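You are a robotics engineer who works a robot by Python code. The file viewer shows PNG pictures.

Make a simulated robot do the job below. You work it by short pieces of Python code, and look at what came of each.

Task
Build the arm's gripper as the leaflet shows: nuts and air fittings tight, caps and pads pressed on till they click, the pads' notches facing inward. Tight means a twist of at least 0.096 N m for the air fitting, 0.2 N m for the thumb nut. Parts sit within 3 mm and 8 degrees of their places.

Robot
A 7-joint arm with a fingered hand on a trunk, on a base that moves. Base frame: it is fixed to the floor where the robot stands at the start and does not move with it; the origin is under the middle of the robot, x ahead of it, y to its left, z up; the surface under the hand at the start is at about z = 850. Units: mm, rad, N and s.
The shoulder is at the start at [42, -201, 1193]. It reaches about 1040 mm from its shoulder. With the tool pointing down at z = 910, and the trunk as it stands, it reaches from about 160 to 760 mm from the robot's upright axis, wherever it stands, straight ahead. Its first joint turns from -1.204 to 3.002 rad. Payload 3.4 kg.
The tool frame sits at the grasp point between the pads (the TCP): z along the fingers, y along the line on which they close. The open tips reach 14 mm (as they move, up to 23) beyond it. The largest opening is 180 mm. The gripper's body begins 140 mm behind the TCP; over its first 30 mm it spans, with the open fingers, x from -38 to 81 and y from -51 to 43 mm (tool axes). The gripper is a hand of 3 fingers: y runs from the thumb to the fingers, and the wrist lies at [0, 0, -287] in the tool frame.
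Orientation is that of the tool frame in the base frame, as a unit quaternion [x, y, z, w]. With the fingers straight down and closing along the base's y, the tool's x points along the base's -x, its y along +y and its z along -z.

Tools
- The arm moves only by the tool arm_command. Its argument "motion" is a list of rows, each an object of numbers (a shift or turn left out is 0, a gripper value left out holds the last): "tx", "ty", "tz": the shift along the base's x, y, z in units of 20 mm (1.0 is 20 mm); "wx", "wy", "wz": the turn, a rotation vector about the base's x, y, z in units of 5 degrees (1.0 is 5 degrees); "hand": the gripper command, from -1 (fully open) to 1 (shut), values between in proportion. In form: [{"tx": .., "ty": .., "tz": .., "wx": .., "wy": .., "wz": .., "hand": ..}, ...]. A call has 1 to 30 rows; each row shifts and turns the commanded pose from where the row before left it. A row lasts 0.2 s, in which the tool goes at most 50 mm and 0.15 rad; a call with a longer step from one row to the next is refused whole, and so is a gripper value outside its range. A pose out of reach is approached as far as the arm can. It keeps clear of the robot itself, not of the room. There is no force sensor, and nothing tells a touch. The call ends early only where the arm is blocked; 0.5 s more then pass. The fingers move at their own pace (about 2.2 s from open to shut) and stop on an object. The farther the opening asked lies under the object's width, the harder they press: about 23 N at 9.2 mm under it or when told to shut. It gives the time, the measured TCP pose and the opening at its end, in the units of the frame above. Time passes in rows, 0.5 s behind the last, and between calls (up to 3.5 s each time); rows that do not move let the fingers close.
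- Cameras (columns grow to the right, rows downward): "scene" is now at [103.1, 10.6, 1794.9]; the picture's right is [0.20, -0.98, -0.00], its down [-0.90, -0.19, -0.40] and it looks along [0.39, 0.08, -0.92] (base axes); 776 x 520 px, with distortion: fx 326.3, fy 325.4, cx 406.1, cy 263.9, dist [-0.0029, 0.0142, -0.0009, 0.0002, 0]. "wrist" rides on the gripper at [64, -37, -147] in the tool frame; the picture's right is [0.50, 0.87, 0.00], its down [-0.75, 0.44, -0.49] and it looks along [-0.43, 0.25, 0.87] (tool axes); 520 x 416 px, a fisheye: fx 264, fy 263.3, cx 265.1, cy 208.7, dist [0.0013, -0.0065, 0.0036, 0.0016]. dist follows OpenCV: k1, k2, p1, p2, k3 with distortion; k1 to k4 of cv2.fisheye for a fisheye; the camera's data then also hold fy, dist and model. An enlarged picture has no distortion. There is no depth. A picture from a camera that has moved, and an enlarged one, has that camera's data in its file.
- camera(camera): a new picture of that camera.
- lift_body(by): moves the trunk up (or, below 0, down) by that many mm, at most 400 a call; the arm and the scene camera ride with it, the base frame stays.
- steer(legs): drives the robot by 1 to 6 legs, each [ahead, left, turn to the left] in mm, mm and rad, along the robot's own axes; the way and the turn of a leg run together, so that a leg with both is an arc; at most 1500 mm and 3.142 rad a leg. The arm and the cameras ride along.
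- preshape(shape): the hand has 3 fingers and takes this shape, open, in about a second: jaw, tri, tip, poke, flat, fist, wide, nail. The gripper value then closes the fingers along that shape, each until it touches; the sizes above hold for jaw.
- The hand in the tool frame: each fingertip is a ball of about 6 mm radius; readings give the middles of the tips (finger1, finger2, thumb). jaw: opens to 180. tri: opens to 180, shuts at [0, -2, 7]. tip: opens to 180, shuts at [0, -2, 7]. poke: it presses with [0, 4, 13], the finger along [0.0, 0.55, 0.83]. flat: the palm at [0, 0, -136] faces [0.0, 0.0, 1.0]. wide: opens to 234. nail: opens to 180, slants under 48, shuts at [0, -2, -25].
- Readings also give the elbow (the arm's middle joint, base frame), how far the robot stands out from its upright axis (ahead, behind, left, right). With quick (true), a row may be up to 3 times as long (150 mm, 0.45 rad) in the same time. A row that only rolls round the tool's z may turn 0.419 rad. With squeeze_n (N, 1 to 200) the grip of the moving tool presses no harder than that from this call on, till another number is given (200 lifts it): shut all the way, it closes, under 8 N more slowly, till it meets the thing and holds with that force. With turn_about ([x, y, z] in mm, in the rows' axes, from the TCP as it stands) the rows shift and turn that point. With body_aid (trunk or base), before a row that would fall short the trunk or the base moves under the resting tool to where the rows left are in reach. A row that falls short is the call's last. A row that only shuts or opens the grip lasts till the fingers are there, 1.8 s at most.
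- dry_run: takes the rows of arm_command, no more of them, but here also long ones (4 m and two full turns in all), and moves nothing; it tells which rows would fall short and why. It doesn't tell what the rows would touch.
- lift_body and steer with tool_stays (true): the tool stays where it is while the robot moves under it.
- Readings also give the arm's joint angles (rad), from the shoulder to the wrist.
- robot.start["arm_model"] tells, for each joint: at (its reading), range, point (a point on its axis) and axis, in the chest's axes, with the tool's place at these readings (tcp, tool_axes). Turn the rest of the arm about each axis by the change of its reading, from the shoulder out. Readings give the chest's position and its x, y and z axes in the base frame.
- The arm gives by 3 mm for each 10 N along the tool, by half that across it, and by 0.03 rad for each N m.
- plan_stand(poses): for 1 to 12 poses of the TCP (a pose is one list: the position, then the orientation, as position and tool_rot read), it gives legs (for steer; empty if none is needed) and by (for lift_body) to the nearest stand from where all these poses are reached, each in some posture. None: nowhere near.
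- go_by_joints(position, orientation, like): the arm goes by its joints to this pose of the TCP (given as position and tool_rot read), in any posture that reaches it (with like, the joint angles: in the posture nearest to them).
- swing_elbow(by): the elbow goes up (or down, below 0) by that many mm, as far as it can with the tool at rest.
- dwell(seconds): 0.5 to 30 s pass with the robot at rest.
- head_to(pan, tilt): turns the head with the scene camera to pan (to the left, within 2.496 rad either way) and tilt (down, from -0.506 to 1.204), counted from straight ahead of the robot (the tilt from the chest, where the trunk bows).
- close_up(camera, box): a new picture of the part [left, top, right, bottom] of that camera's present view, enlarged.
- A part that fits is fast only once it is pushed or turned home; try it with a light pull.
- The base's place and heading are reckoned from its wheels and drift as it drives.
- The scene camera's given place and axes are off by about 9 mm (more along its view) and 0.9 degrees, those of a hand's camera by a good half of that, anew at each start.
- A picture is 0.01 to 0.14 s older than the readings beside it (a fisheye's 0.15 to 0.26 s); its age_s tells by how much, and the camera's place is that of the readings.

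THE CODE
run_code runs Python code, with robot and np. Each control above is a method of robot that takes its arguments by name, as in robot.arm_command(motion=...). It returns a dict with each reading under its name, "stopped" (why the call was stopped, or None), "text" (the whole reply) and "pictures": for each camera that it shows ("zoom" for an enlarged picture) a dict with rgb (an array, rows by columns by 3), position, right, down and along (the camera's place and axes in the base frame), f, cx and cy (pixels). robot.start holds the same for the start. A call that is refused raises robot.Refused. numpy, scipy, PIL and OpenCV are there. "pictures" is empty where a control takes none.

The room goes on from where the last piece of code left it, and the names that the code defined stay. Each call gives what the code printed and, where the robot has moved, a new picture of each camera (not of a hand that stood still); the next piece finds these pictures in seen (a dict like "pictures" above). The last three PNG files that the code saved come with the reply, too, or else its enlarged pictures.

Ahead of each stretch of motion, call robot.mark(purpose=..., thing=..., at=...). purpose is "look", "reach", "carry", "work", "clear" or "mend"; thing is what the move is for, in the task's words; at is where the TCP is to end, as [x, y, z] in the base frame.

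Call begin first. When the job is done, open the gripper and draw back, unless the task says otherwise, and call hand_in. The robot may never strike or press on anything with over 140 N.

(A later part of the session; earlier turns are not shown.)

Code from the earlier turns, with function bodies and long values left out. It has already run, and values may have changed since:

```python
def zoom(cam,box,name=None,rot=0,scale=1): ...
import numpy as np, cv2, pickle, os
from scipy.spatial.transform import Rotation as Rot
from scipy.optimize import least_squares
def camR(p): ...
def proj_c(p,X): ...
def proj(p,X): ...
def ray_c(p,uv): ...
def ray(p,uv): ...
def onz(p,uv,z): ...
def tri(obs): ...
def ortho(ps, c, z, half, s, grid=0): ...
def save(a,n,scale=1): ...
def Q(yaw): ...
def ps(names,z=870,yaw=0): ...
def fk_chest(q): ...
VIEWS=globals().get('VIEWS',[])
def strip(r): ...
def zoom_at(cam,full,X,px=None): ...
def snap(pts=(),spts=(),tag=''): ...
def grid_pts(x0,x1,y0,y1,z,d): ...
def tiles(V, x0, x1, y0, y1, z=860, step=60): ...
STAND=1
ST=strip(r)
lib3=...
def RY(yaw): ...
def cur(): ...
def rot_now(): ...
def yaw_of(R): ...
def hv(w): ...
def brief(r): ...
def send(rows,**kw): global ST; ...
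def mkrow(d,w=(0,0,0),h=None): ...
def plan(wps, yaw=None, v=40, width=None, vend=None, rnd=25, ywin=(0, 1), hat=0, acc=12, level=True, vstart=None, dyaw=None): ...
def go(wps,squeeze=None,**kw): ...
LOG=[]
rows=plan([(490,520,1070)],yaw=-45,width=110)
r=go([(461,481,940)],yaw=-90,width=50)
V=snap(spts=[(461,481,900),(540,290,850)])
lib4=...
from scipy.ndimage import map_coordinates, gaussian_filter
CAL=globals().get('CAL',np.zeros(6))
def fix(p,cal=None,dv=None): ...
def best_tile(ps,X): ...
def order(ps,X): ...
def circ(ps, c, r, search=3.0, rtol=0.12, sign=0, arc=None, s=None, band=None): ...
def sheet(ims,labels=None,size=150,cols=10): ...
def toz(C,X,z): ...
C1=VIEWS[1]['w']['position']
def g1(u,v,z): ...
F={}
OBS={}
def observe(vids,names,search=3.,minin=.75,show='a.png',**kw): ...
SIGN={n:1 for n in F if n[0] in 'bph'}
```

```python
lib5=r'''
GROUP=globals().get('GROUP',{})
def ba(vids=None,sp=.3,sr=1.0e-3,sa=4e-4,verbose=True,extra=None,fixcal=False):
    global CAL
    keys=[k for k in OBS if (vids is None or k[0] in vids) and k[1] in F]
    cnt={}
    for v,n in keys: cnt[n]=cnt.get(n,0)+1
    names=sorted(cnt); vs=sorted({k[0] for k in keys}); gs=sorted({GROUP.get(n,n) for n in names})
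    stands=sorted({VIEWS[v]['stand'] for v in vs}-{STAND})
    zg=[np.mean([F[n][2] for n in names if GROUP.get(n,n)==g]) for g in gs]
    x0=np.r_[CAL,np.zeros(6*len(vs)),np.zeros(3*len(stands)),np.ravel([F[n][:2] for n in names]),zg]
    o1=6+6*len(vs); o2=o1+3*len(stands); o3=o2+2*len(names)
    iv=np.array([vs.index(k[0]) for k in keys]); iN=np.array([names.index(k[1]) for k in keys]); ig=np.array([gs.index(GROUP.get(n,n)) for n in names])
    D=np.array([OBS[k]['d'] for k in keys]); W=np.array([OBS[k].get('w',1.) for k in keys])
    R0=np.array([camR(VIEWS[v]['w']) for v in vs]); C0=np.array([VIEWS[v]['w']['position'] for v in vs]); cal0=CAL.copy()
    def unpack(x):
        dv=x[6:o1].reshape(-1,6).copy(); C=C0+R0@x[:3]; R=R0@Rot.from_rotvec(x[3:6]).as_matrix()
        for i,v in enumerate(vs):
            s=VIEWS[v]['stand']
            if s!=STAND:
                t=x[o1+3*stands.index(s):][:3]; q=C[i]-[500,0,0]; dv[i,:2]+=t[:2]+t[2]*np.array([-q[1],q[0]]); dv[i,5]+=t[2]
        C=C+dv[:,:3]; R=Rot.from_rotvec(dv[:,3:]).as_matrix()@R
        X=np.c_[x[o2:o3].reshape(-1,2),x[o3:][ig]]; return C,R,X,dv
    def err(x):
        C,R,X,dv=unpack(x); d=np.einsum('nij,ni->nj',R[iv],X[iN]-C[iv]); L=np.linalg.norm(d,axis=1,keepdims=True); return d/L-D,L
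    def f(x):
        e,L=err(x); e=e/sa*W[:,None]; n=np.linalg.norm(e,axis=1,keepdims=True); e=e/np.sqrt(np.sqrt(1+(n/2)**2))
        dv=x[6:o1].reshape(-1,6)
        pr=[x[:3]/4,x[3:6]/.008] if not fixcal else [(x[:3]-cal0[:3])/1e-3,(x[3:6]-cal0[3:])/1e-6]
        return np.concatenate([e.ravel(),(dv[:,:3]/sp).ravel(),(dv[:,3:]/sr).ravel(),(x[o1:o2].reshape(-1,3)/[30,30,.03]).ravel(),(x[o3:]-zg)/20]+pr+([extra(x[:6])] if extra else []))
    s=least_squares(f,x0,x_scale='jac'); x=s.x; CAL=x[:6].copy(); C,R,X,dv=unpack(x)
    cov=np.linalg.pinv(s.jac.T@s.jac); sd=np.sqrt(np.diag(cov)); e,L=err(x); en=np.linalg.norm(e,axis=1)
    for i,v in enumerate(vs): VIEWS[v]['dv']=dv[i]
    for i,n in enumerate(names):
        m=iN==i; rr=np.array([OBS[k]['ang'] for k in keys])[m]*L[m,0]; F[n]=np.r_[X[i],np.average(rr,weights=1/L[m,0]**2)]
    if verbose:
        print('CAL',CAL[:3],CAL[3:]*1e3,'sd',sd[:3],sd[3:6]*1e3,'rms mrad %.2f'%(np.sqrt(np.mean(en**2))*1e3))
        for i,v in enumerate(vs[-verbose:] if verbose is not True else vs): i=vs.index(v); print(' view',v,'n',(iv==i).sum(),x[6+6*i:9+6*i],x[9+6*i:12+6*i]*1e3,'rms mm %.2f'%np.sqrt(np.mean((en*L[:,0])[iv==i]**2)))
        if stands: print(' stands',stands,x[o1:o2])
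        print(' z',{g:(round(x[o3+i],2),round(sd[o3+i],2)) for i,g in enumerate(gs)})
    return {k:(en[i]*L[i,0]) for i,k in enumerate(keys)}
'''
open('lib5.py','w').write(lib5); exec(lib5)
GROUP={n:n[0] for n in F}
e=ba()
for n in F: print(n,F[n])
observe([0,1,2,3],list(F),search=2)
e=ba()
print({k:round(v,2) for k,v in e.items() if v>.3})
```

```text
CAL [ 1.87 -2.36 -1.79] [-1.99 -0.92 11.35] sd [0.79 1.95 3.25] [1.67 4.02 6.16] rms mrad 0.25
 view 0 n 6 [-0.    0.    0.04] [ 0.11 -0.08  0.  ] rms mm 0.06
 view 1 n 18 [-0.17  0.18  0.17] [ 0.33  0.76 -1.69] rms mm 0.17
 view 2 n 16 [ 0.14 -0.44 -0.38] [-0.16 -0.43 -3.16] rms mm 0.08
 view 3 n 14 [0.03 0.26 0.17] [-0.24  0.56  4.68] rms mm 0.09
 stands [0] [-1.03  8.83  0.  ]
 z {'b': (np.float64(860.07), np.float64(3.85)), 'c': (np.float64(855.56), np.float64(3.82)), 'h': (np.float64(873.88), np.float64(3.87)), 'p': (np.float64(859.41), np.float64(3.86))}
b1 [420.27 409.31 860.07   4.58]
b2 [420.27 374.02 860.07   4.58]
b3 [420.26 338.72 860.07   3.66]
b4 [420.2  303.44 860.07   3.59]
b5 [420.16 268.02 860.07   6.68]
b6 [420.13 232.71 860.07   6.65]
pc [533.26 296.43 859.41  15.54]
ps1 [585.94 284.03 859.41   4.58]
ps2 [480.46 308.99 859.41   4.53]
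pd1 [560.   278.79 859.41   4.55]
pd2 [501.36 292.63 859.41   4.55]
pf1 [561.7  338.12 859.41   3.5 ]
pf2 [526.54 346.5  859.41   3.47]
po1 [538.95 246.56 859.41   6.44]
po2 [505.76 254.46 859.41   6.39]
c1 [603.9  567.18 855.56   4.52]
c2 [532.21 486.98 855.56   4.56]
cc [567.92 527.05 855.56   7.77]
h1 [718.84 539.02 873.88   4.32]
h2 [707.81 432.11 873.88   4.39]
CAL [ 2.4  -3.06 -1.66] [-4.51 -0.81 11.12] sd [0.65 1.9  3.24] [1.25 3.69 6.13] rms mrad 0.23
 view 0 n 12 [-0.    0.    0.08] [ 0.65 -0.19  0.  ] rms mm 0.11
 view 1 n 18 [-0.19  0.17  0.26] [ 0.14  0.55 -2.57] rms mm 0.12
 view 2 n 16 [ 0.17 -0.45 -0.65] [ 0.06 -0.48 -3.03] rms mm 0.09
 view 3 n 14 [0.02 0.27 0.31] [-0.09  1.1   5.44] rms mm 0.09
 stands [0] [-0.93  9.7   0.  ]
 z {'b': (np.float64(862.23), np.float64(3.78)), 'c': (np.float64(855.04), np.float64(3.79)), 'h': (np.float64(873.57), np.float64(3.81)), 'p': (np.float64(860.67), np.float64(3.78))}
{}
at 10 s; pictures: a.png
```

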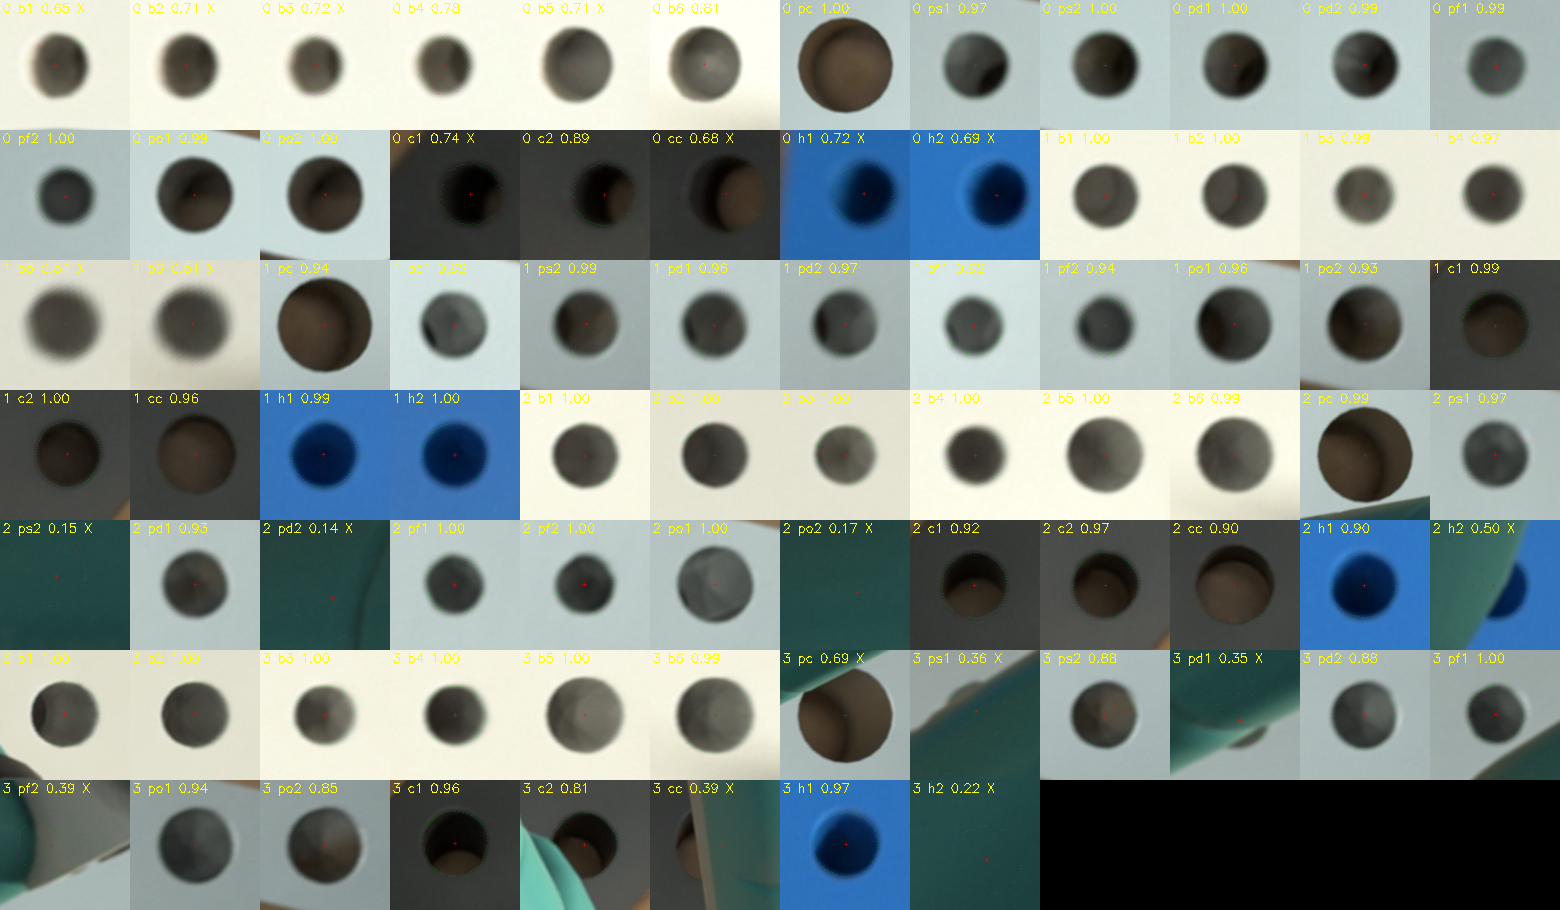

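```python
import time
t0=time.time()
V=snap(); tiles(V,400,620,220,580); print(time.time()-t0,len(V['wz']))
for k in ('position','right','down','along','age_s'): print(k,repr(VIEWS[3]['w'][k].tolist() if k!='age_s' else VIEWS[3]['w'][k]),repr(V['w'][k].tolist() if k!='age_s' else V['w'][k]))
V['dv']=VIEWS[3]['dv'].copy()
observe([4],list(F),search=2,show=None)
for n in F:
    if (3,n) in OBS and (4,n) in OBS: print(n,(OBS[4,n]['d']-OBS[3,n]['d'])*1e3)
for V_ in VIEWS[:4]:
    R=Rot.from_quat(V_['st']['tool_rot']).as_matrix(); print(R.T@(V_['w']['position']-V_['st']['position']), (R.T@camR(V_['w'])).T.ravel().round(4).tolist())
save(sheet([zoom('wrist',b)['rgb'] for b in ([160,120,246,206],[220,195,306,281],[275,120,361,206])],size=520),'a.png')
```

```text
34.85517597198486 27
position [424.1, 543.7, 1086.7] [424.1, 543.7, 1086.7]
right [0.866, 0.5, -0.0003] [0.866, 0.5, -0.0003]
down [0.4351, -0.7534, 0.493] [0.4351, -0.7534, 0.493]
along [0.2463, -0.4271, -0.87] [0.2463, -0.4271, -0.87]
age_s 0.201 0.201
b1 [-0. -0. -0.]
b2 [0.02 0.   0.01]
b3 [ 0.02 -0.    0.01]
b4 [-0.01 -0.02 -0.  ]
b5 [-0.   -0.02  0.01]
b6 [ 0.    0.01 -0.  ]
ps2 [-0.01  0.   -0.  ]
pd2 [-0.   -0.02  0.01]
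pf1 [ 0.   -0.01  0.  ]
po1 [ 0.02 -0.03  0.01]
po2 [-0.02 -0.03  0.01]
c1 [-0.04 -0.03  0.02]
c2 [ 0.04  0.04 -0.01]
h1 [-0.   -0.03  0.01]
[  62.79  -37.2  -148.25] [0.5001, 0.866, -0.0001, -0.7529, 0.4347, -0.4941, -0.4279, 0.2472, 0.8694]
[  62.85  -37.96 -146.75] [0.5007, 0.8656, -0.0007, -0.7536, 0.4355, -0.4923, -0.4259, 0.247, 0.8704]
[  62.07  -36.31 -146.28] [0.5017, 0.865, -0.0022, -0.7546, 0.4364, -0.4901, -0.423, 0.2475, 0.8717]
[  63.19  -36.29 -145.74] [0.5, 0.866, 0.0008, -0.7541, 0.4358, -0.4913, -0.4259, 0.2451, 0.871]
at 10 s; pictures: a.png
```

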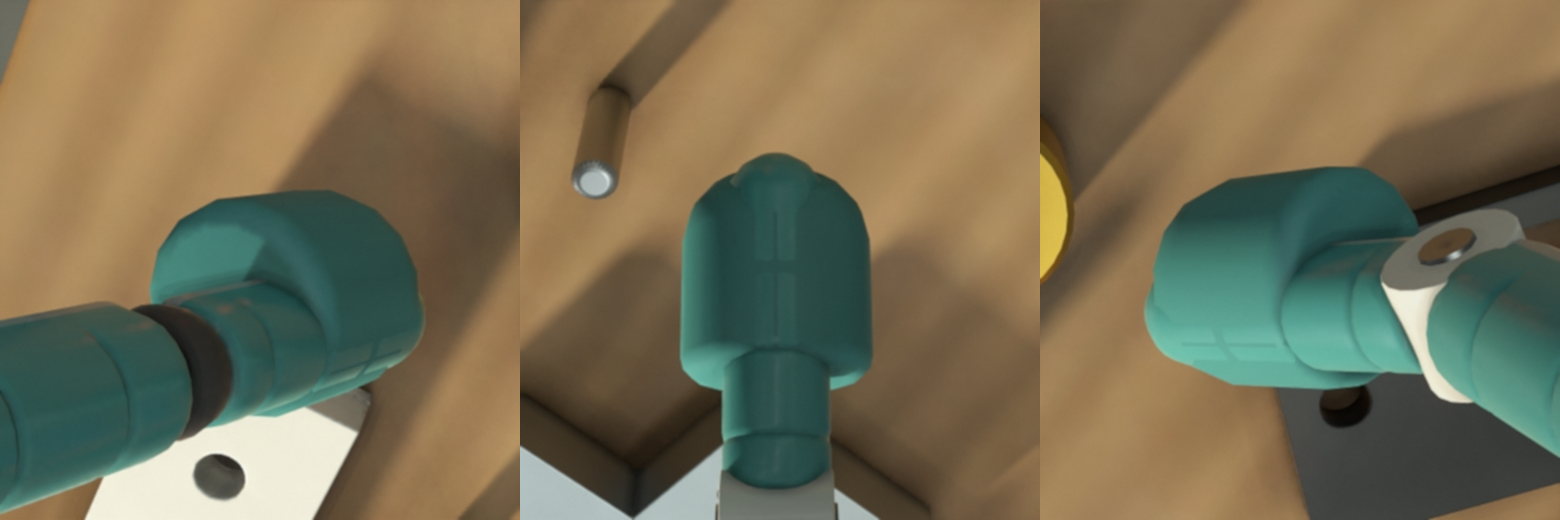

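```python
r=robot.dwell(seconds=0.5); ST=strip(r); brief(r)
V=snap(); tiles(V,400,620,220,580)
for k in ('position','right','down','along'): print(k,repr(VIEWS[3]['w'][k].tolist()),repr(V['w'][k].tolist()))
V['dv']=VIEWS[3]['dv'].copy()
observe([5],list(F),search=2,show=None)
for n in F:
    if (3,n) in OBS and (5,n) in OBS: print(n,(OBS[5,n]['d']-OBS[3,n]['d'])*1e3)
for k in list(OBS):
    if k[0]==4: del OBS[k]
e=ba(sp=.4,sr=2e-3)
save(V['w']['rgb'],'a.png')
```

```text
t 10.5 pos [460.6, 480.2, 941.2] yaw -90.0 lean(mrad) 1 -1 w 49.3 q [2.009, 0.41, -1.812, 2.236, 1.785, -1.304, 1.758] stopped None
position [424.1, 543.7, 1086.7] [424.1, 543.7, 1086.7]
right [0.866, 0.5, -0.0003] [0.8658, 0.5004, -0.0]
down [0.4351, -0.7534, 0.493] [0.4352, -0.7531, 0.4933]
along [0.2463, -0.4271, -0.87] [0.2469, -0.4271, -0.8699]
b1 [ 1.56 -0.42  0.43]
b2 [2.33 0.11 0.77]
b3 [2.97 0.52 1.04]
b4 [3.49 0.84 1.25]
b5 [3.97 1.03 1.47]
b6 [4.36 1.31 1.61]
ps2 [ 4.35 -0.81  1.2 ]
pd2 [ 4.77 -1.16  1.27]
pf1 [ 4.9  -3.24  0.81]
po1 [ 5.59 -1.59  1.51]
po2 [ 5.19 -0.89  1.49]
c1 [ 0.62 -7.52 -2.13]
h1 [ 2.37 -8.48 -1.44]
CAL [ 1.99 -2.42 -1.49] [-3.42  1.04  7.89] sd [0.72 1.92 3.25] [1.51 3.88 6.44] rms mrad 0.13
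 view 0 n 12 [0. 0. 0.] [ 1.08 -0.19  0.01] rms mm 0.08
 view 1 n 18 [-0.17  0.2   0.36] [ 0.38  1.21 -2.63] rms mm 0.07
 view 2 n 16 [ 0.09 -0.49 -0.72] [-0.01  0.01 -2.71] rms mm 0.06
 view 3 n 14 [0.11 0.25 0.3 ] [-0.    2.45  6.9 ] rms mm 0.04
 view 5 n 13 [-0.04  0.03  0.06] [-1.05 -1.35 -1.96] rms mm 0.03
 stands [0] [0.45 8.97 0.  ]
 z {'b': (np.float64(862.04), np.float64(3.78)), 'c': (np.float64(854.31), np.float64(3.79)), 'h': (np.float64(872.54), np.float64(3.81)), 'p': (np.float64(860.16), np.float64(3.79))}
at 11 s; pictures: scene, wrist, a.png
```

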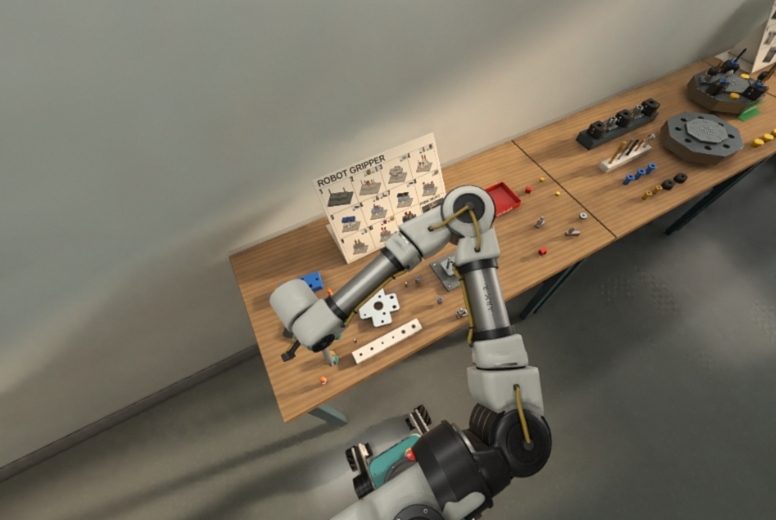

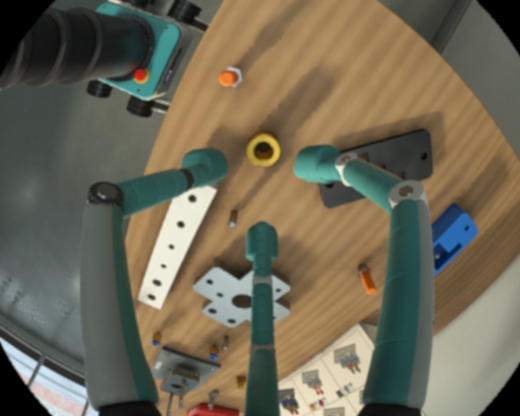

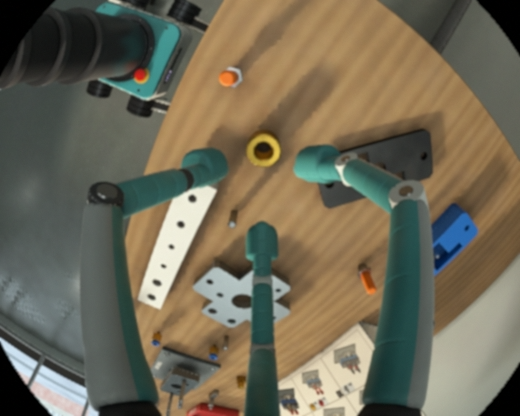

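```python
lib6=r'''
a_=np.radians(-30); 
MP=np.array([63.0,-36.9,-146.8])
def mount(tilt):
    rt=np.array([.5,np.sqrt(3)/2,0]); h=np.array([-np.sqrt(3)/2,.5,0]); al=h*np.sin(tilt)+np.array([0,0,1.])*np.cos(tilt)
    return np.array([rt,np.cross(al,rt),al]).T
MR=mount(np.arcsin(.4915)); MP=np.array([63.6,-36.7,-147.0])
def toolpose(V,use_dv=True):
    R=camR(V['w']); C=np.array(V['w']['position'],float)
    if use_dv and V.get('dv') is not None: R=Rot.from_rotvec(V['dv'][3:]).as_matrix()@R; C=C+V['dv'][:3]
    Rt=R@MR.T; return C-Rt@MP,Rt
def in_tool(p,cal=None):
    q=dict(p); q['position']=MP; q['right'],q['down'],q['along']=MR.T; return fix(q,cal)
def tips(w):
    r=w/2+6; return np.array([[r*.8660,r*.5,7],[-r*.8660,r*.5,7],[0,-r,7]])
def persp(ps,X,half,s):
    # picture of the plane through X square to the line of sight
    C=ps[0]['position']; a=(X-C)/np.linalg.norm(X-C); e1=np.cross(ps[0]['down'],a); e1/=np.linalg.norm(e1); e2=np.cross(a,e1)
    t=(np.arange(int(2*half*s))+.5)/s-half; G=X+t[None,:,None]*e1+t[:,None,None]*e2
    out=np.zeros(G.shape,np.uint8)
    for p in ps:
        uv=proj(p,G).astype(np.float32); h,w=p['rgb'].shape[:2]; ok=(uv[...,0]>=0)&(uv[...,0]<=w-1)&(uv[...,1]>=0)&(uv[...,1]<=h-1)
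        im=cv2.remap(p['rgb'],uv[...,0],uv[...,1],cv2.INTER_CUBIC); out[ok]=im[ok]
    return out,e1,e2
'''
open('lib6.py','w').write(lib6); exec(lib6)
for V_ in VIEWS:
    p,R=toolpose(V_,False); print(V_['id'],p,p-V_['st']['position'],(Rot.from_matrix(R)*Rot.from_quat(V_['st']['tool_rot']).inv()).as_rotvec()*1e3)
ims=[]
for vi,w in ((1,180),(2,110),(5,50)):
    V=VIEWS[vi]
    for T in tips(w):
        ps=[in_tool(V['w'])]+order([in_tool(p) for p in V['wz']],T)
        im,e1,e2=persp(ps,T,15,12); cv2.circle(im,(180,180),72,(255,0,0),1); ims.append(im)
save(sheet(ims,size=360,cols=3),'a.png')
```

```text
0 [ 506.99  134.14 1217.67] [ 1.19 -0.26  1.47] [ 1.61 -2.56  0.08]
1 [ 545.6   588.16 1216.32] [ 0.8  -1.04 -0.18] [ 1.08 -0.47  0.8 ]
2 [ 489.34  521.7  1070.96] [ 1.24 -0.3  -0.84] [2.56 1.01 1.98]
3 [460.89 479.86 939.83] [ 0.29 -0.44 -1.27] [-0.24  0.79 -0.01]
4 [460.89 479.86 939.83] [ 0.29 -0.44 -1.27] [-0.24  0.79 -0.01]
5 [460.99 479.85 939.85] [ 0.39 -0.35 -1.35] [-0.37  0.34  0.45]
at 11 s; pictures: a.png
```

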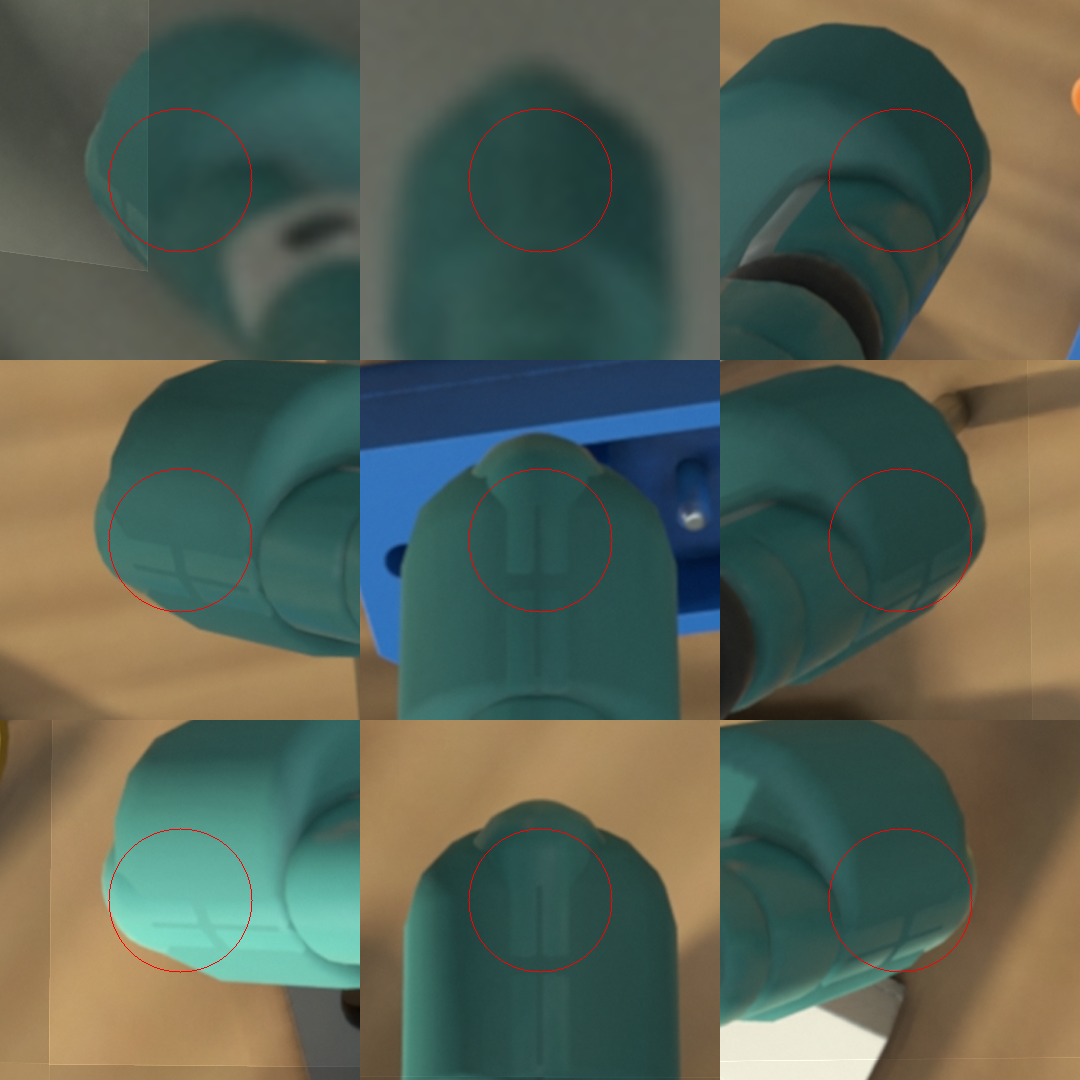

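```python
lib7=r'''
TIPOBS=globals().get('TIPOBS',[])
def ball_rays(V,T,arc,band=1.0,rad=6.,off=(0,0)):
    raw=[V['w']]+V['wz']; ps=[in_tool(V['w'])]+order([in_tool(p) for p in V['wz']],T)
    s=12;half=12; im,e1,e2=persp(ps,T,half,s); g=gaussian_filter(im.astype(float),(1.2,1.2,0)); pts=[]
    for a in np.radians(np.arange(arc[0],arc[1]+1,4.)):
        t=rad+np.arange(-band,band,.02)
        def sm(t): return np.stack([map_coordinates(g[...,k],[(half+off[1]-t*np.sin(a))*s-.5,(half+off[0]+t*np.cos(a))*s-.5],order=1) for k in range(3)],-1)
        v=np.linalg.norm(sm(t+.1)-sm(t-.1),axis=1); k=v.argmax()
        if 0<k<len(t)-1 and v[k]>3: pts.append((off[0]+t[k]*np.cos(a),off[1]-t[k]*np.sin(a)))
    pts=np.array(pts).reshape(-1,2); d=T+pts[:,:1]*e1+pts[:,1:]*e2-ps[0]['position']; d/=np.linalg.norm(d,axis=1,keepdims=True)
    cv2.circle(im,(half*s,half*s),int(6*s),(255,0,0),1)
    for p in pts: cv2.circle(im,(int((half+p[0])*s),int((half+p[1])*s)),1,(255,255,0),-1)
    return d@camR(ps[0]),im
def tip_res(cal,rad=6.,raw=False):
    C=MP+MR@cal[:3]; R=MR@Rot.from_rotvec(cal[3:6]).as_matrix(); out=[]
    for T,d in TIPOBS:
        e=np.linalg.norm(np.cross(d@R.T,T-C),axis=1)-rad
        out.append(e if raw else e/(.12*np.sqrt(len(e)/2)))
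    return out if raw else np.concatenate(out)
'''
open('lib7.py','w').write(lib7); exec(lib7)
def collect(offs=None,band=1.):
    global TIPOBS
    TIPOBS=[];ims=[]
    for vi,w,j,arc,off in ((1,180,1,(64,116),(0,-3.8)),(2,110,0,(165,205),(-1.2,-1.5)),(2,110,1,(45,135),(0,-3)),(2,110,2,(-25,15),(1.2,-1.5)),(5,50,0,(160,200),(-.5,-1.5)),(5,50,1,(45,135),(0,-2.4)),(5,50,2,(-20,20),(.4,-1.5))):
        d,im=ball_rays(VIEWS[vi],tips(w)[j],arc,off=off if offs else (0,0),band=band); TIPOBS.append((tips(w)[j],d)); ims.append(im)
    save(sheet(ims,size=288,cols=4),'a.png')
collect(True)
for k in list(OBS):
    if k[0]==3: del OBS[k]
e=ba(sp=.4,sr=2e-3,extra=tip_res)
collect(None,.8)
e=ba(sp=.4,sr=2e-3,extra=tip_res)
print([ (round(x.mean(),2),round(x.std(),2)) for x in tip_res(CAL,raw=True)])
for n in F: print(n,F[n])
```

```text
CAL [ 2.08 -0.51 -5.52] [-5.39  1.37  7.95] sd [0.3  0.27 0.17] [1.25 1.7  1.51] rms mrad 0.12
 view 0 n 12 [ 0.    0.   -0.11] [-0.31  0.31  0.02] rms mm 0.06
 view 1 n 18 [-0.21  0.26  0.47] [ 0.11  1.84 -0.5 ] rms mm 0.07
 view 2 n 16 [ 0.16 -0.36 -0.67] [ 0.22  0.83 -0.38] rms mm 0.05
 view 5 n 13 [0.05 0.1  0.3 ] [ 0.03 -0.87  0.39] rms mm 0.04
 stands [0] [ 1.53 10.48  0.  ]
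 z {'b': (np.float64(867.37), np.float64(0.97)), 'c': (np.float64(859.48), np.float64(0.99)), 'h': (np.float64(877.57), np.float64(1.12)), 'p': (np.float64(865.51), np.float64(0.98))}
CAL [ 2.07 -0.57 -5.56] [-5.56  1.37  8.05] sd [0.3  0.27 0.17] [1.25 1.69 1.51] rms mrad 0.12
 view 0 n 12 [ 0.    0.   -0.12] [-0.41  0.34  0.02] rms mm 0.06
 view 1 n 18 [-0.21  0.27  0.47] [ 0.09  1.86 -0.5 ] rms mm 0.07
 view 2 n 16 [ 0.16 -0.36 -0.67] [ 0.24  0.85 -0.38] rms mm 0.05
 view 5 n 13 [0.05 0.08 0.31] [ 0.11 -0.9   0.38] rms mm 0.04
 stands [0] [ 1.49 10.61  0.  ]
 z {'b': (np.float64(867.43), np.float64(0.97)), 'c': (np.float64(859.56), np.float64(0.99)), 'h': (np.float64(877.67), np.float64(1.12)), 'p': (np.float64(865.59), np.float64(0.98))}
[(np.float64(0.12), np.float64(0.26)), (np.float64(-0.05), np.float64(0.03)), (np.float64(0.02), np.float64(0.18)), (np.float64(0.15), np.float64(0.03)), (np.float64(-0.1), np.float64(0.03)), (np.float64(-0.12), np.float64(0.07)), (np.float64(-0.31), np.float64(0.03))]
b1 [421.68 410.88 867.43   4.53]
b2 [421.96 375.94 867.43   4.53]
b3 [422.22 340.97 867.43   3.63]
b4 [422.4  306.01 867.43   3.53]
b5 [422.65 270.98 867.43   6.6 ]
b6 [422.89 236.03 867.43   6.53]
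pc [534.89 298.84 865.59  15.46]
ps1 [587.47 286.8  865.59   4.56]
ps2 [482.28 310.96 865.59   4.51]
pd1 [561.64 281.44 865.59   4.53]
pd2 [503.19 294.84 865.59   4.53]
pf1 [562.88 340.53 865.59   3.47]
pf2 [527.85 348.65 865.59   3.43]
po1 [540.93 249.26 865.59   6.41]
po2 [507.83 256.88 865.59   6.35]
c1 [604.48 568.85 859.56   4.57]
c2 [533.23 487.96 859.56   4.56]
cc [568.73 528.42 859.56   7.78]
h1 [720.02 541.48 877.67   4.36]
h2 [709.33 434.12 877.67   4.39]
at 11 s; pictures: a.png
```

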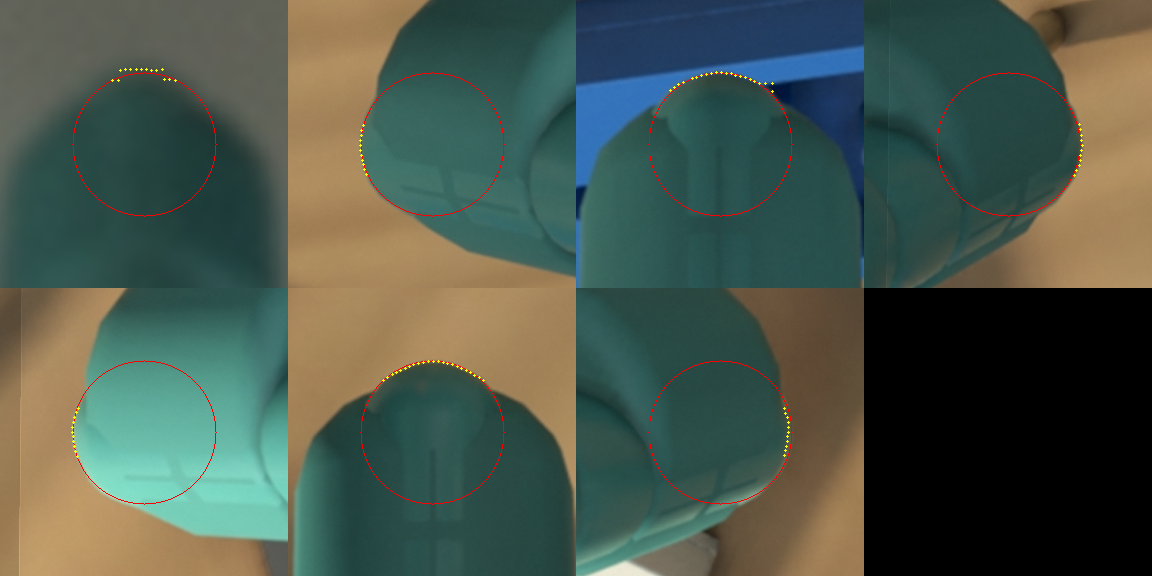

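```python
lib8=r'''
def PS(V): return [fix(p,dv=V.get('dv')) for p in V['wz']]
def WF(V): return fix(V['w'],dv=V.get('dv'))
def multi(vids,c,r,show=None,**kw):
    obs=[];ims=[];out=[]
    for vi in vids:
        V=VIEWS[vi]; ps=PS(V); o=circ(ps,np.array(c,float),r,**kw)
        if o is None: continue
        ims.append(o['vis']); out.append((vi,o,ps[0]))
        if o['inl']>.5: obs.append((ps[0],proj(ps[0],o['c'])))
    X,res=tri(obs) if len(obs)>1 else (None,None)
    print('X',X,'res',res,[(vi,o['c'][:2],'r %.2f'%(o['r']*((p['position'][2]-X[2])/(p['position'][2]-c[2]) if X is not None else 1)),round(o['inl'],2)) for vi,o,p in out])
    if show: save(sheet(ims,size=300),show)
    return X,ims
def side(V,c,z0,z1,hw,s=12,ps=None,step=5):
    # the upright plane through c that faces the camera, with height marks
    ps=ps or ([WF(V)]+order(PS(V),[c[0],c[1],(z0+z1)/2])); C=ps[0]['position']; a=np.array([c[0]-C[0],c[1]-C[1],0.]); D=np.linalg.norm(a); a/=D; e=np.array([a[1],-a[0],0])
    t=(np.arange(int(2*hw*s))+.5)/s-hw; z=z1-(np.arange(int((z1-z0)*s))+.5)/s
    G=np.array([c[0],c[1],0.])+t[None,:,None]*e+z[:,None,None]*np.array([0,0,1.]); out=np.zeros(G.shape,np.uint8)
    for p in ps:
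        uv=proj(p,G).astype(np.float32); h,w=p['rgb'].shape[:2]; ok=(uv[...,0]>=0)&(uv[...,0]<=w-1)&(uv[...,1]>=0)&(uv[...,1]<=h-1)
        im=cv2.remap(p['rgb'],uv[...,0],uv[...,1],cv2.INTER_CUBIC); out[ok]=im[ok]
    for zz in np.arange(np.ceil(z0/step)*step,z1,step):
        v=min(int((z1-zz)*s),out.shape[0]-1); out[v,::4]=(0,255,255); cv2.putText(out,'%g'%zz,(1,v-2),0,.35,(255,255,255),1)
    out[::4,int(hw*s)]=(0,255,255)
    return out
def ring(c,r,z=None,n=48,ph=0):
    a=np.linspace(0,2*np.pi,n+1)+ph; return np.stack([c[0]+r*np.cos(a),c[1]+r*np.sin(a),np.full(n+1,c[2] if z is None else z)],1)
def view(V,X,half,lines=(),s=None,ps=None,size=520,up=None):
    # a picture centred on X with 3-D polylines dotted in
    X=np.array(X,float); s=s or size/2/half
    if ps is None:
        ps=[WF(V)]+sorted(PS(V),key=lambda p:-np.linalg.norm(proj(p,X)-260))[-9:]
    im,e1,e2=persp(ps,X,half,s); C=ps[0]['position']; a=np.cross(e1,e2)
    cols=[(255,0,0),(0,255,0),(0,255,255),(255,0,255),(255,255,0),(255,255,255)]
    for i,Ls in enumerate(lines):
        for L in (Ls if isinstance(Ls,list) else [Ls]):
            L=np.array(L,float); d=L-C; G=C+d*(((X-C)@a)/(d@a))[:,None]-X; uv=np.stack([(G@e1+half)*s-.5,(G@e2+half)*s-.5],1)
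            ln=np.r_[0,np.cumsum(np.linalg.norm(np.diff(uv,axis=0),axis=1))]; t=np.arange(0,ln[-1]+1e-6,3.)
            u=np.round(np.interp(t,ln,uv[:,0])).astype(int); v=np.round(np.interp(t,ln,uv[:,1])).astype(int); ok=(u>=0)&(v>=0)&(u<im.shape[1])&(v<im.shape[0]); im[v[ok],u[ok]]=cols[i%6]
    return im
def hcat(ims):
    H=max(i.shape[0] for i in ims); return np.hstack([np.pad(i,((0,H-i.shape[0]),(0,0),(0,0))) for i in ims])
'''
open('lib8.py','w').write(lib8); exec(lib8)
ZT=853.6
Xb,i1=multi([1,2,5],(460,486,875),13.9,search=4,rtol=.04)
Xb,i1=multi([1,2,5],Xb,13.9,search=1,rtol=.04)
Xd,i2=multi([0,1,5],(469,410,878),3.9,search=4,rtol=.1)
Xd,i2=multi([0,1,5],Xd,3.9,search=1,rtol=.1)
save(sheet(i1+i2,size=260),'a.png')
save(hcat([view(VIEWS[v],Xb-[0,0,10],25,[ring(Xb,15,ZT),ring(Xb,15,Xb[2]-1)]) for v in (0,2,5)]),'b.png')
save(hcat([view(VIEWS[v],Xd-[0,0,12],20,[ring(Xd,4,ZT),ring(Xd,4,Xd[2])]) for v in (0,1,5)]),'c.png')
```

```text
X [458.51 488.17 873.27] res [0.16 0.18 0.06] [(1, array([458.53, 488.23]), 'r 13.83', np.float64(0.94)), (2, array([458.41, 488.58]), 'r 13.82', np.float64(0.94)), (5, array([458.18, 488.65]), 'r 13.77', np.float64(0.88))]
X [458.49 488.12 873.12] res [0.12 0.1  0.03] [(1, array([458.45, 488.02]), 'r 13.84', np.float64(0.94)), (2, array([458.52, 488.23]), 'r 13.83', np.float64(0.93)), (5, array([458.45, 488.19]), 'r 13.77', np.float64(0.86))]
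X [467.08 408.57 876.7 ] res [0.2  0.16 0.05] [(0, array([466.81, 407.77]), 'r 3.35', np.float64(0.54)), (1, array([467.27, 408.95]), 'r 3.34', np.float64(0.74)), (5, array([466.87, 409.39]), 'r 3.25', np.float64(0.61))]
X [467.08 408.57 876.71] res [0.21 0.16 0.05] [(0, array([466.87, 408.58]), 'r 3.35', np.float64(0.54)), (1, array([467.24, 408.57]), 'r 3.33', np.float64(0.74)), (5, array([467.13, 408.55]), 'r 3.25', np.float64(0.62))]
at 11 s; pictures: a.png, b.png, c.png
```

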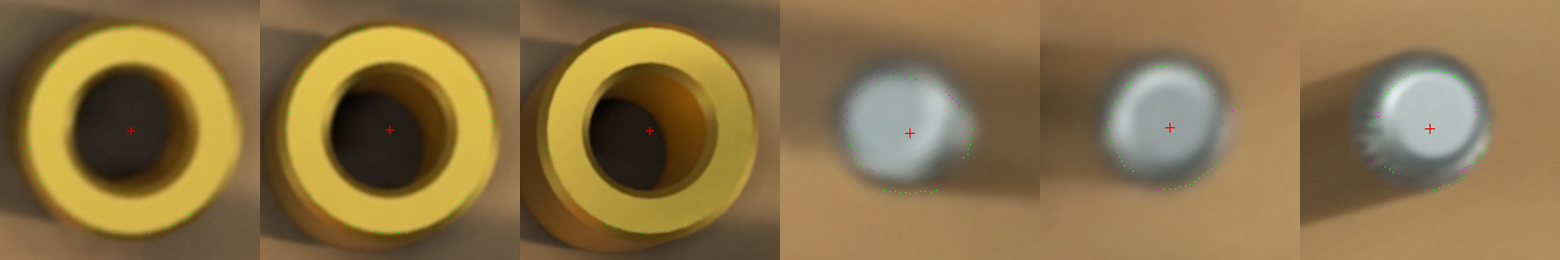

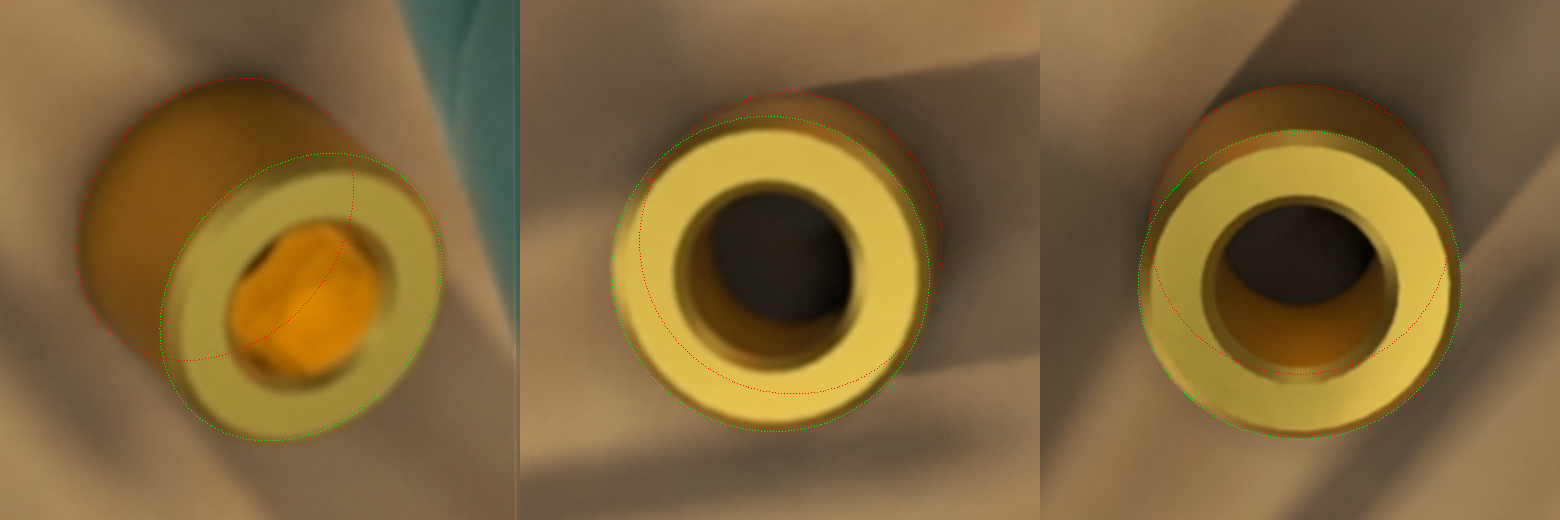

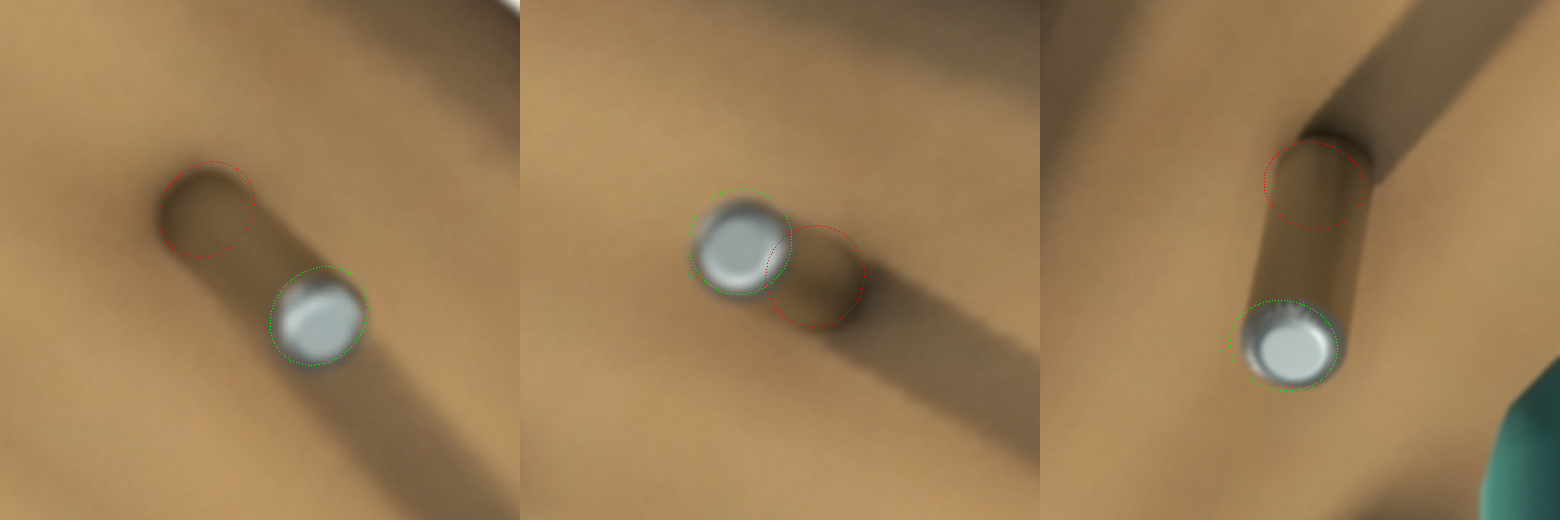

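```python
ZT=853.2
V=VIEWS[5]; tiles(V,490,600,-90,180,z=890); 
V0=VIEWS[0]
a=ortho(PS(V0),(538,-5),890,(75,100),4,20); b=ortho([WF(VIEWS[2])]+PS(VIEWS[2]),(538,-5),890,(75,100),4,20)
save(hcat([a,b]),'a.png')
a=ortho([WF(V)]+PS(V),(538,-5),890,(75,100),4,20); b=ortho([WF(VIEWS[1])]+PS(VIEWS[1]),(538,-5),890,(75,100),4,20)
save(hcat([a,b]),'b.png')
```

```text
at 11 s; pictures: a.png, b.png
```

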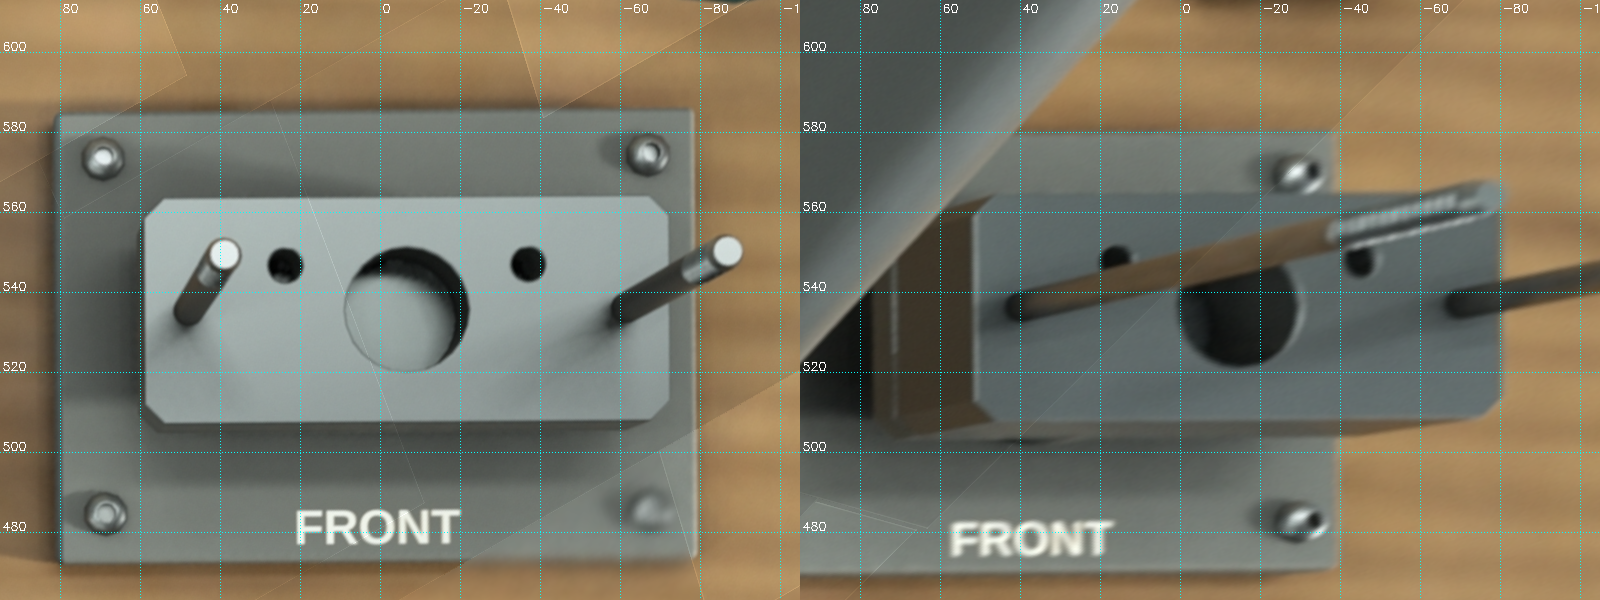

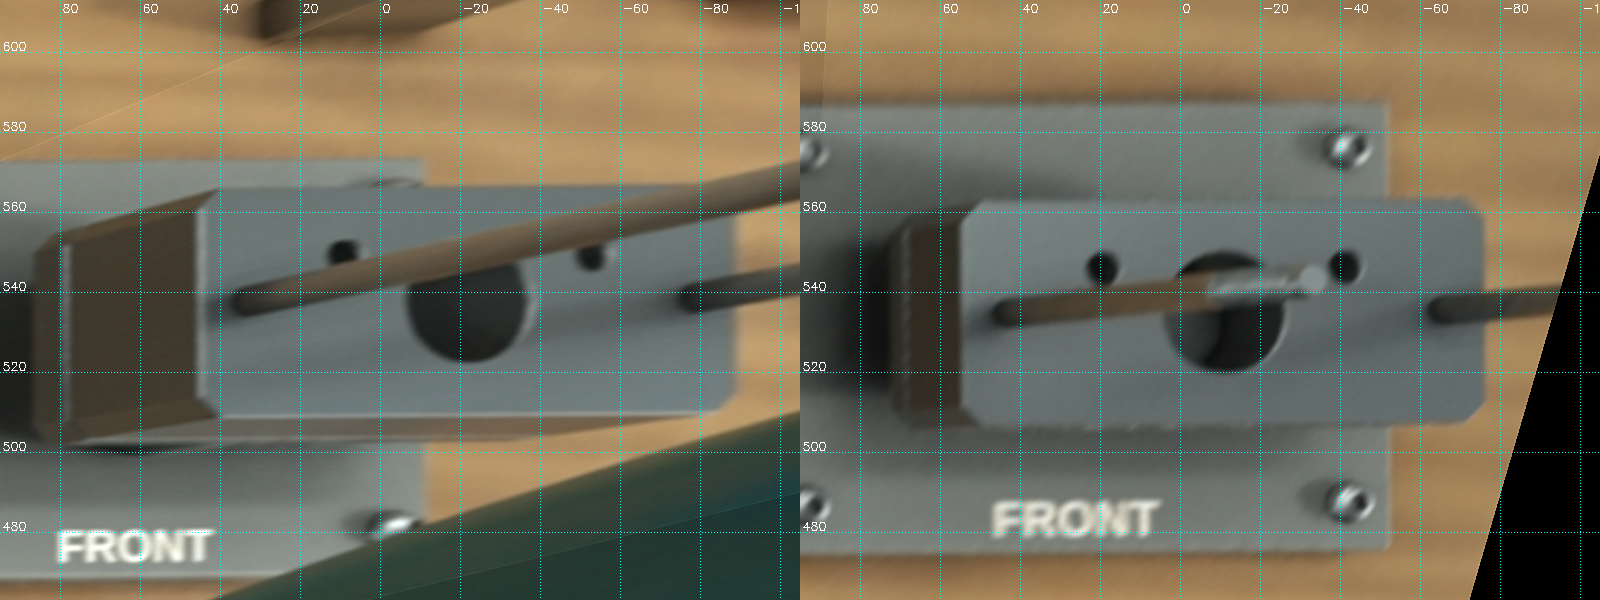

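```python
lib9=r'''
def cur(): return EST[0].copy(),EST[1]
def set_est(V):
    global EST
    p,R=toolpose(V); EST=[p,Rot.from_matrix(R)]
def send(rows,**kw):
    global ST,EST
    for i in range(0,len(rows),30):
        part=rows[i:i+30]; r=robot.arm_command(motion=part,**kw); ST=strip(r); LOG.append(ST); brief(r)
        p,R=cur()
        for w in part:
            p=p+20*np.array([w.get('tx',0),w.get('ty',0),w.get('tz',0)]); R=Rot.from_rotvec(np.radians(5)*np.array([w.get('wx',0),w.get('wy',0),w.get('wz',0)]))*R
        EST=[p,R]; print('   read-est',np.array(r['position'])-p,'rot',(Rot.from_quat(r['tool_rot'])*R.inv()).as_rotvec()*1e3)
        if r['stopped']:
            print(r['text']); EST=[np.array(r['position'],float),Rot.from_quat(r['tool_rot'])]; raise RuntimeError('stopped')
    return r
Z0=mkrow([0,0,0])
def go(wps,squeeze=None,settle=2,tail=(),head=(),**kw):
    rows=list(head)+plan(wps,**kw)+list(tail)+[Z0]*settle
    return send(rows,**({} if squeeze is None else dict(squeeze_n=squeeze)))
def H(w): return mkrow([0,0,0],h=hv(w))
'''
open('lib9.py','w').write(lib9); exec(lib9)
set_est(VIEWS[5]); print(EST[0])
robot.mark(purpose="reach",thing="bushing",at=[458.5,488.1,876])
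r=go([(458.5,488.1,905),(458.5,488.1,876)],yaw=-90,v=20,acc=8,settle=1,tail=[Z0,H(0)],squeeze=12)
print(ST['fingertips'])
V=snap(pts=[(458.5,488.1,870),(421,410,867),(533,488,860),(604,568,860),(421,340,867),(482,311,865),(520,255,865),(421,250,867),(720,541,877)])
observe([V['id']],list(F),search=2,show='b.png'); e=ba(sp=.4,sr=1.5e-3,extra=tip_res); print(toolpose(V)[0],EST[0])
save(view(V,(458.5,488.1,868),35,[ring(Xb,15,ZT),ring(Xb,13.8)],size=800),'a.png')
```

```text
[461.19 479.97 940.19]
t 13.6 pos [458.8, 488.3, 874.4] yaw -89.9 lean(mrad) -0 3 w 26.3 q [1.909, 0.368, -1.92, 2.234, 1.618, -1.222, 1.817] stopped None
   read-est [ 0.3  0.2 -1.6] rot [ 2.83 -0.    1.41]
[[15.0, 8.8, 6.6], [-17.0, 10.1, 6.6], [-0.6, -18.7, 6.8]]
CAL [ 2.   -0.33 -5.58] [-4.45  1.74  8.38] sd [0.26 0.22 0.17] [1.   1.48 1.46] rms mrad 0.12
 view 0 n 12 [ 0.    0.   -0.11] [-0.31  0.08  0.01] rms mm 0.07
 view 1 n 18 [-0.26  0.29  0.54] [ 0.25  1.44 -0.56] rms mm 0.08
 view 2 n 16 [ 0.02 -0.34 -0.69] [-0.02  1.03 -0.39] rms mm 0.05
 view 5 n 13 [-0.06  0.23  0.05] [-0.44  0.17  0.31] rms mm 0.04
 view 6 n 10 [ 0.3  -0.18  0.22] [ 0.75 -1.07  0.38] rms mm 0.03
 stands [0] [1.42 9.79 0.  ]
 z {'b': (np.float64(866.64), np.float64(0.62)), 'c': (np.float64(858.58), np.float64(0.67)), 'h': (np.float64(876.77), np.float64(0.86)), 'p': (np.float64(864.71), np.float64(0.64))}
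[459.06 488.89 874.25] [458.5 488.1 876. ]
at 14 s; pictures: scene, wrist, b.png, a.png
```

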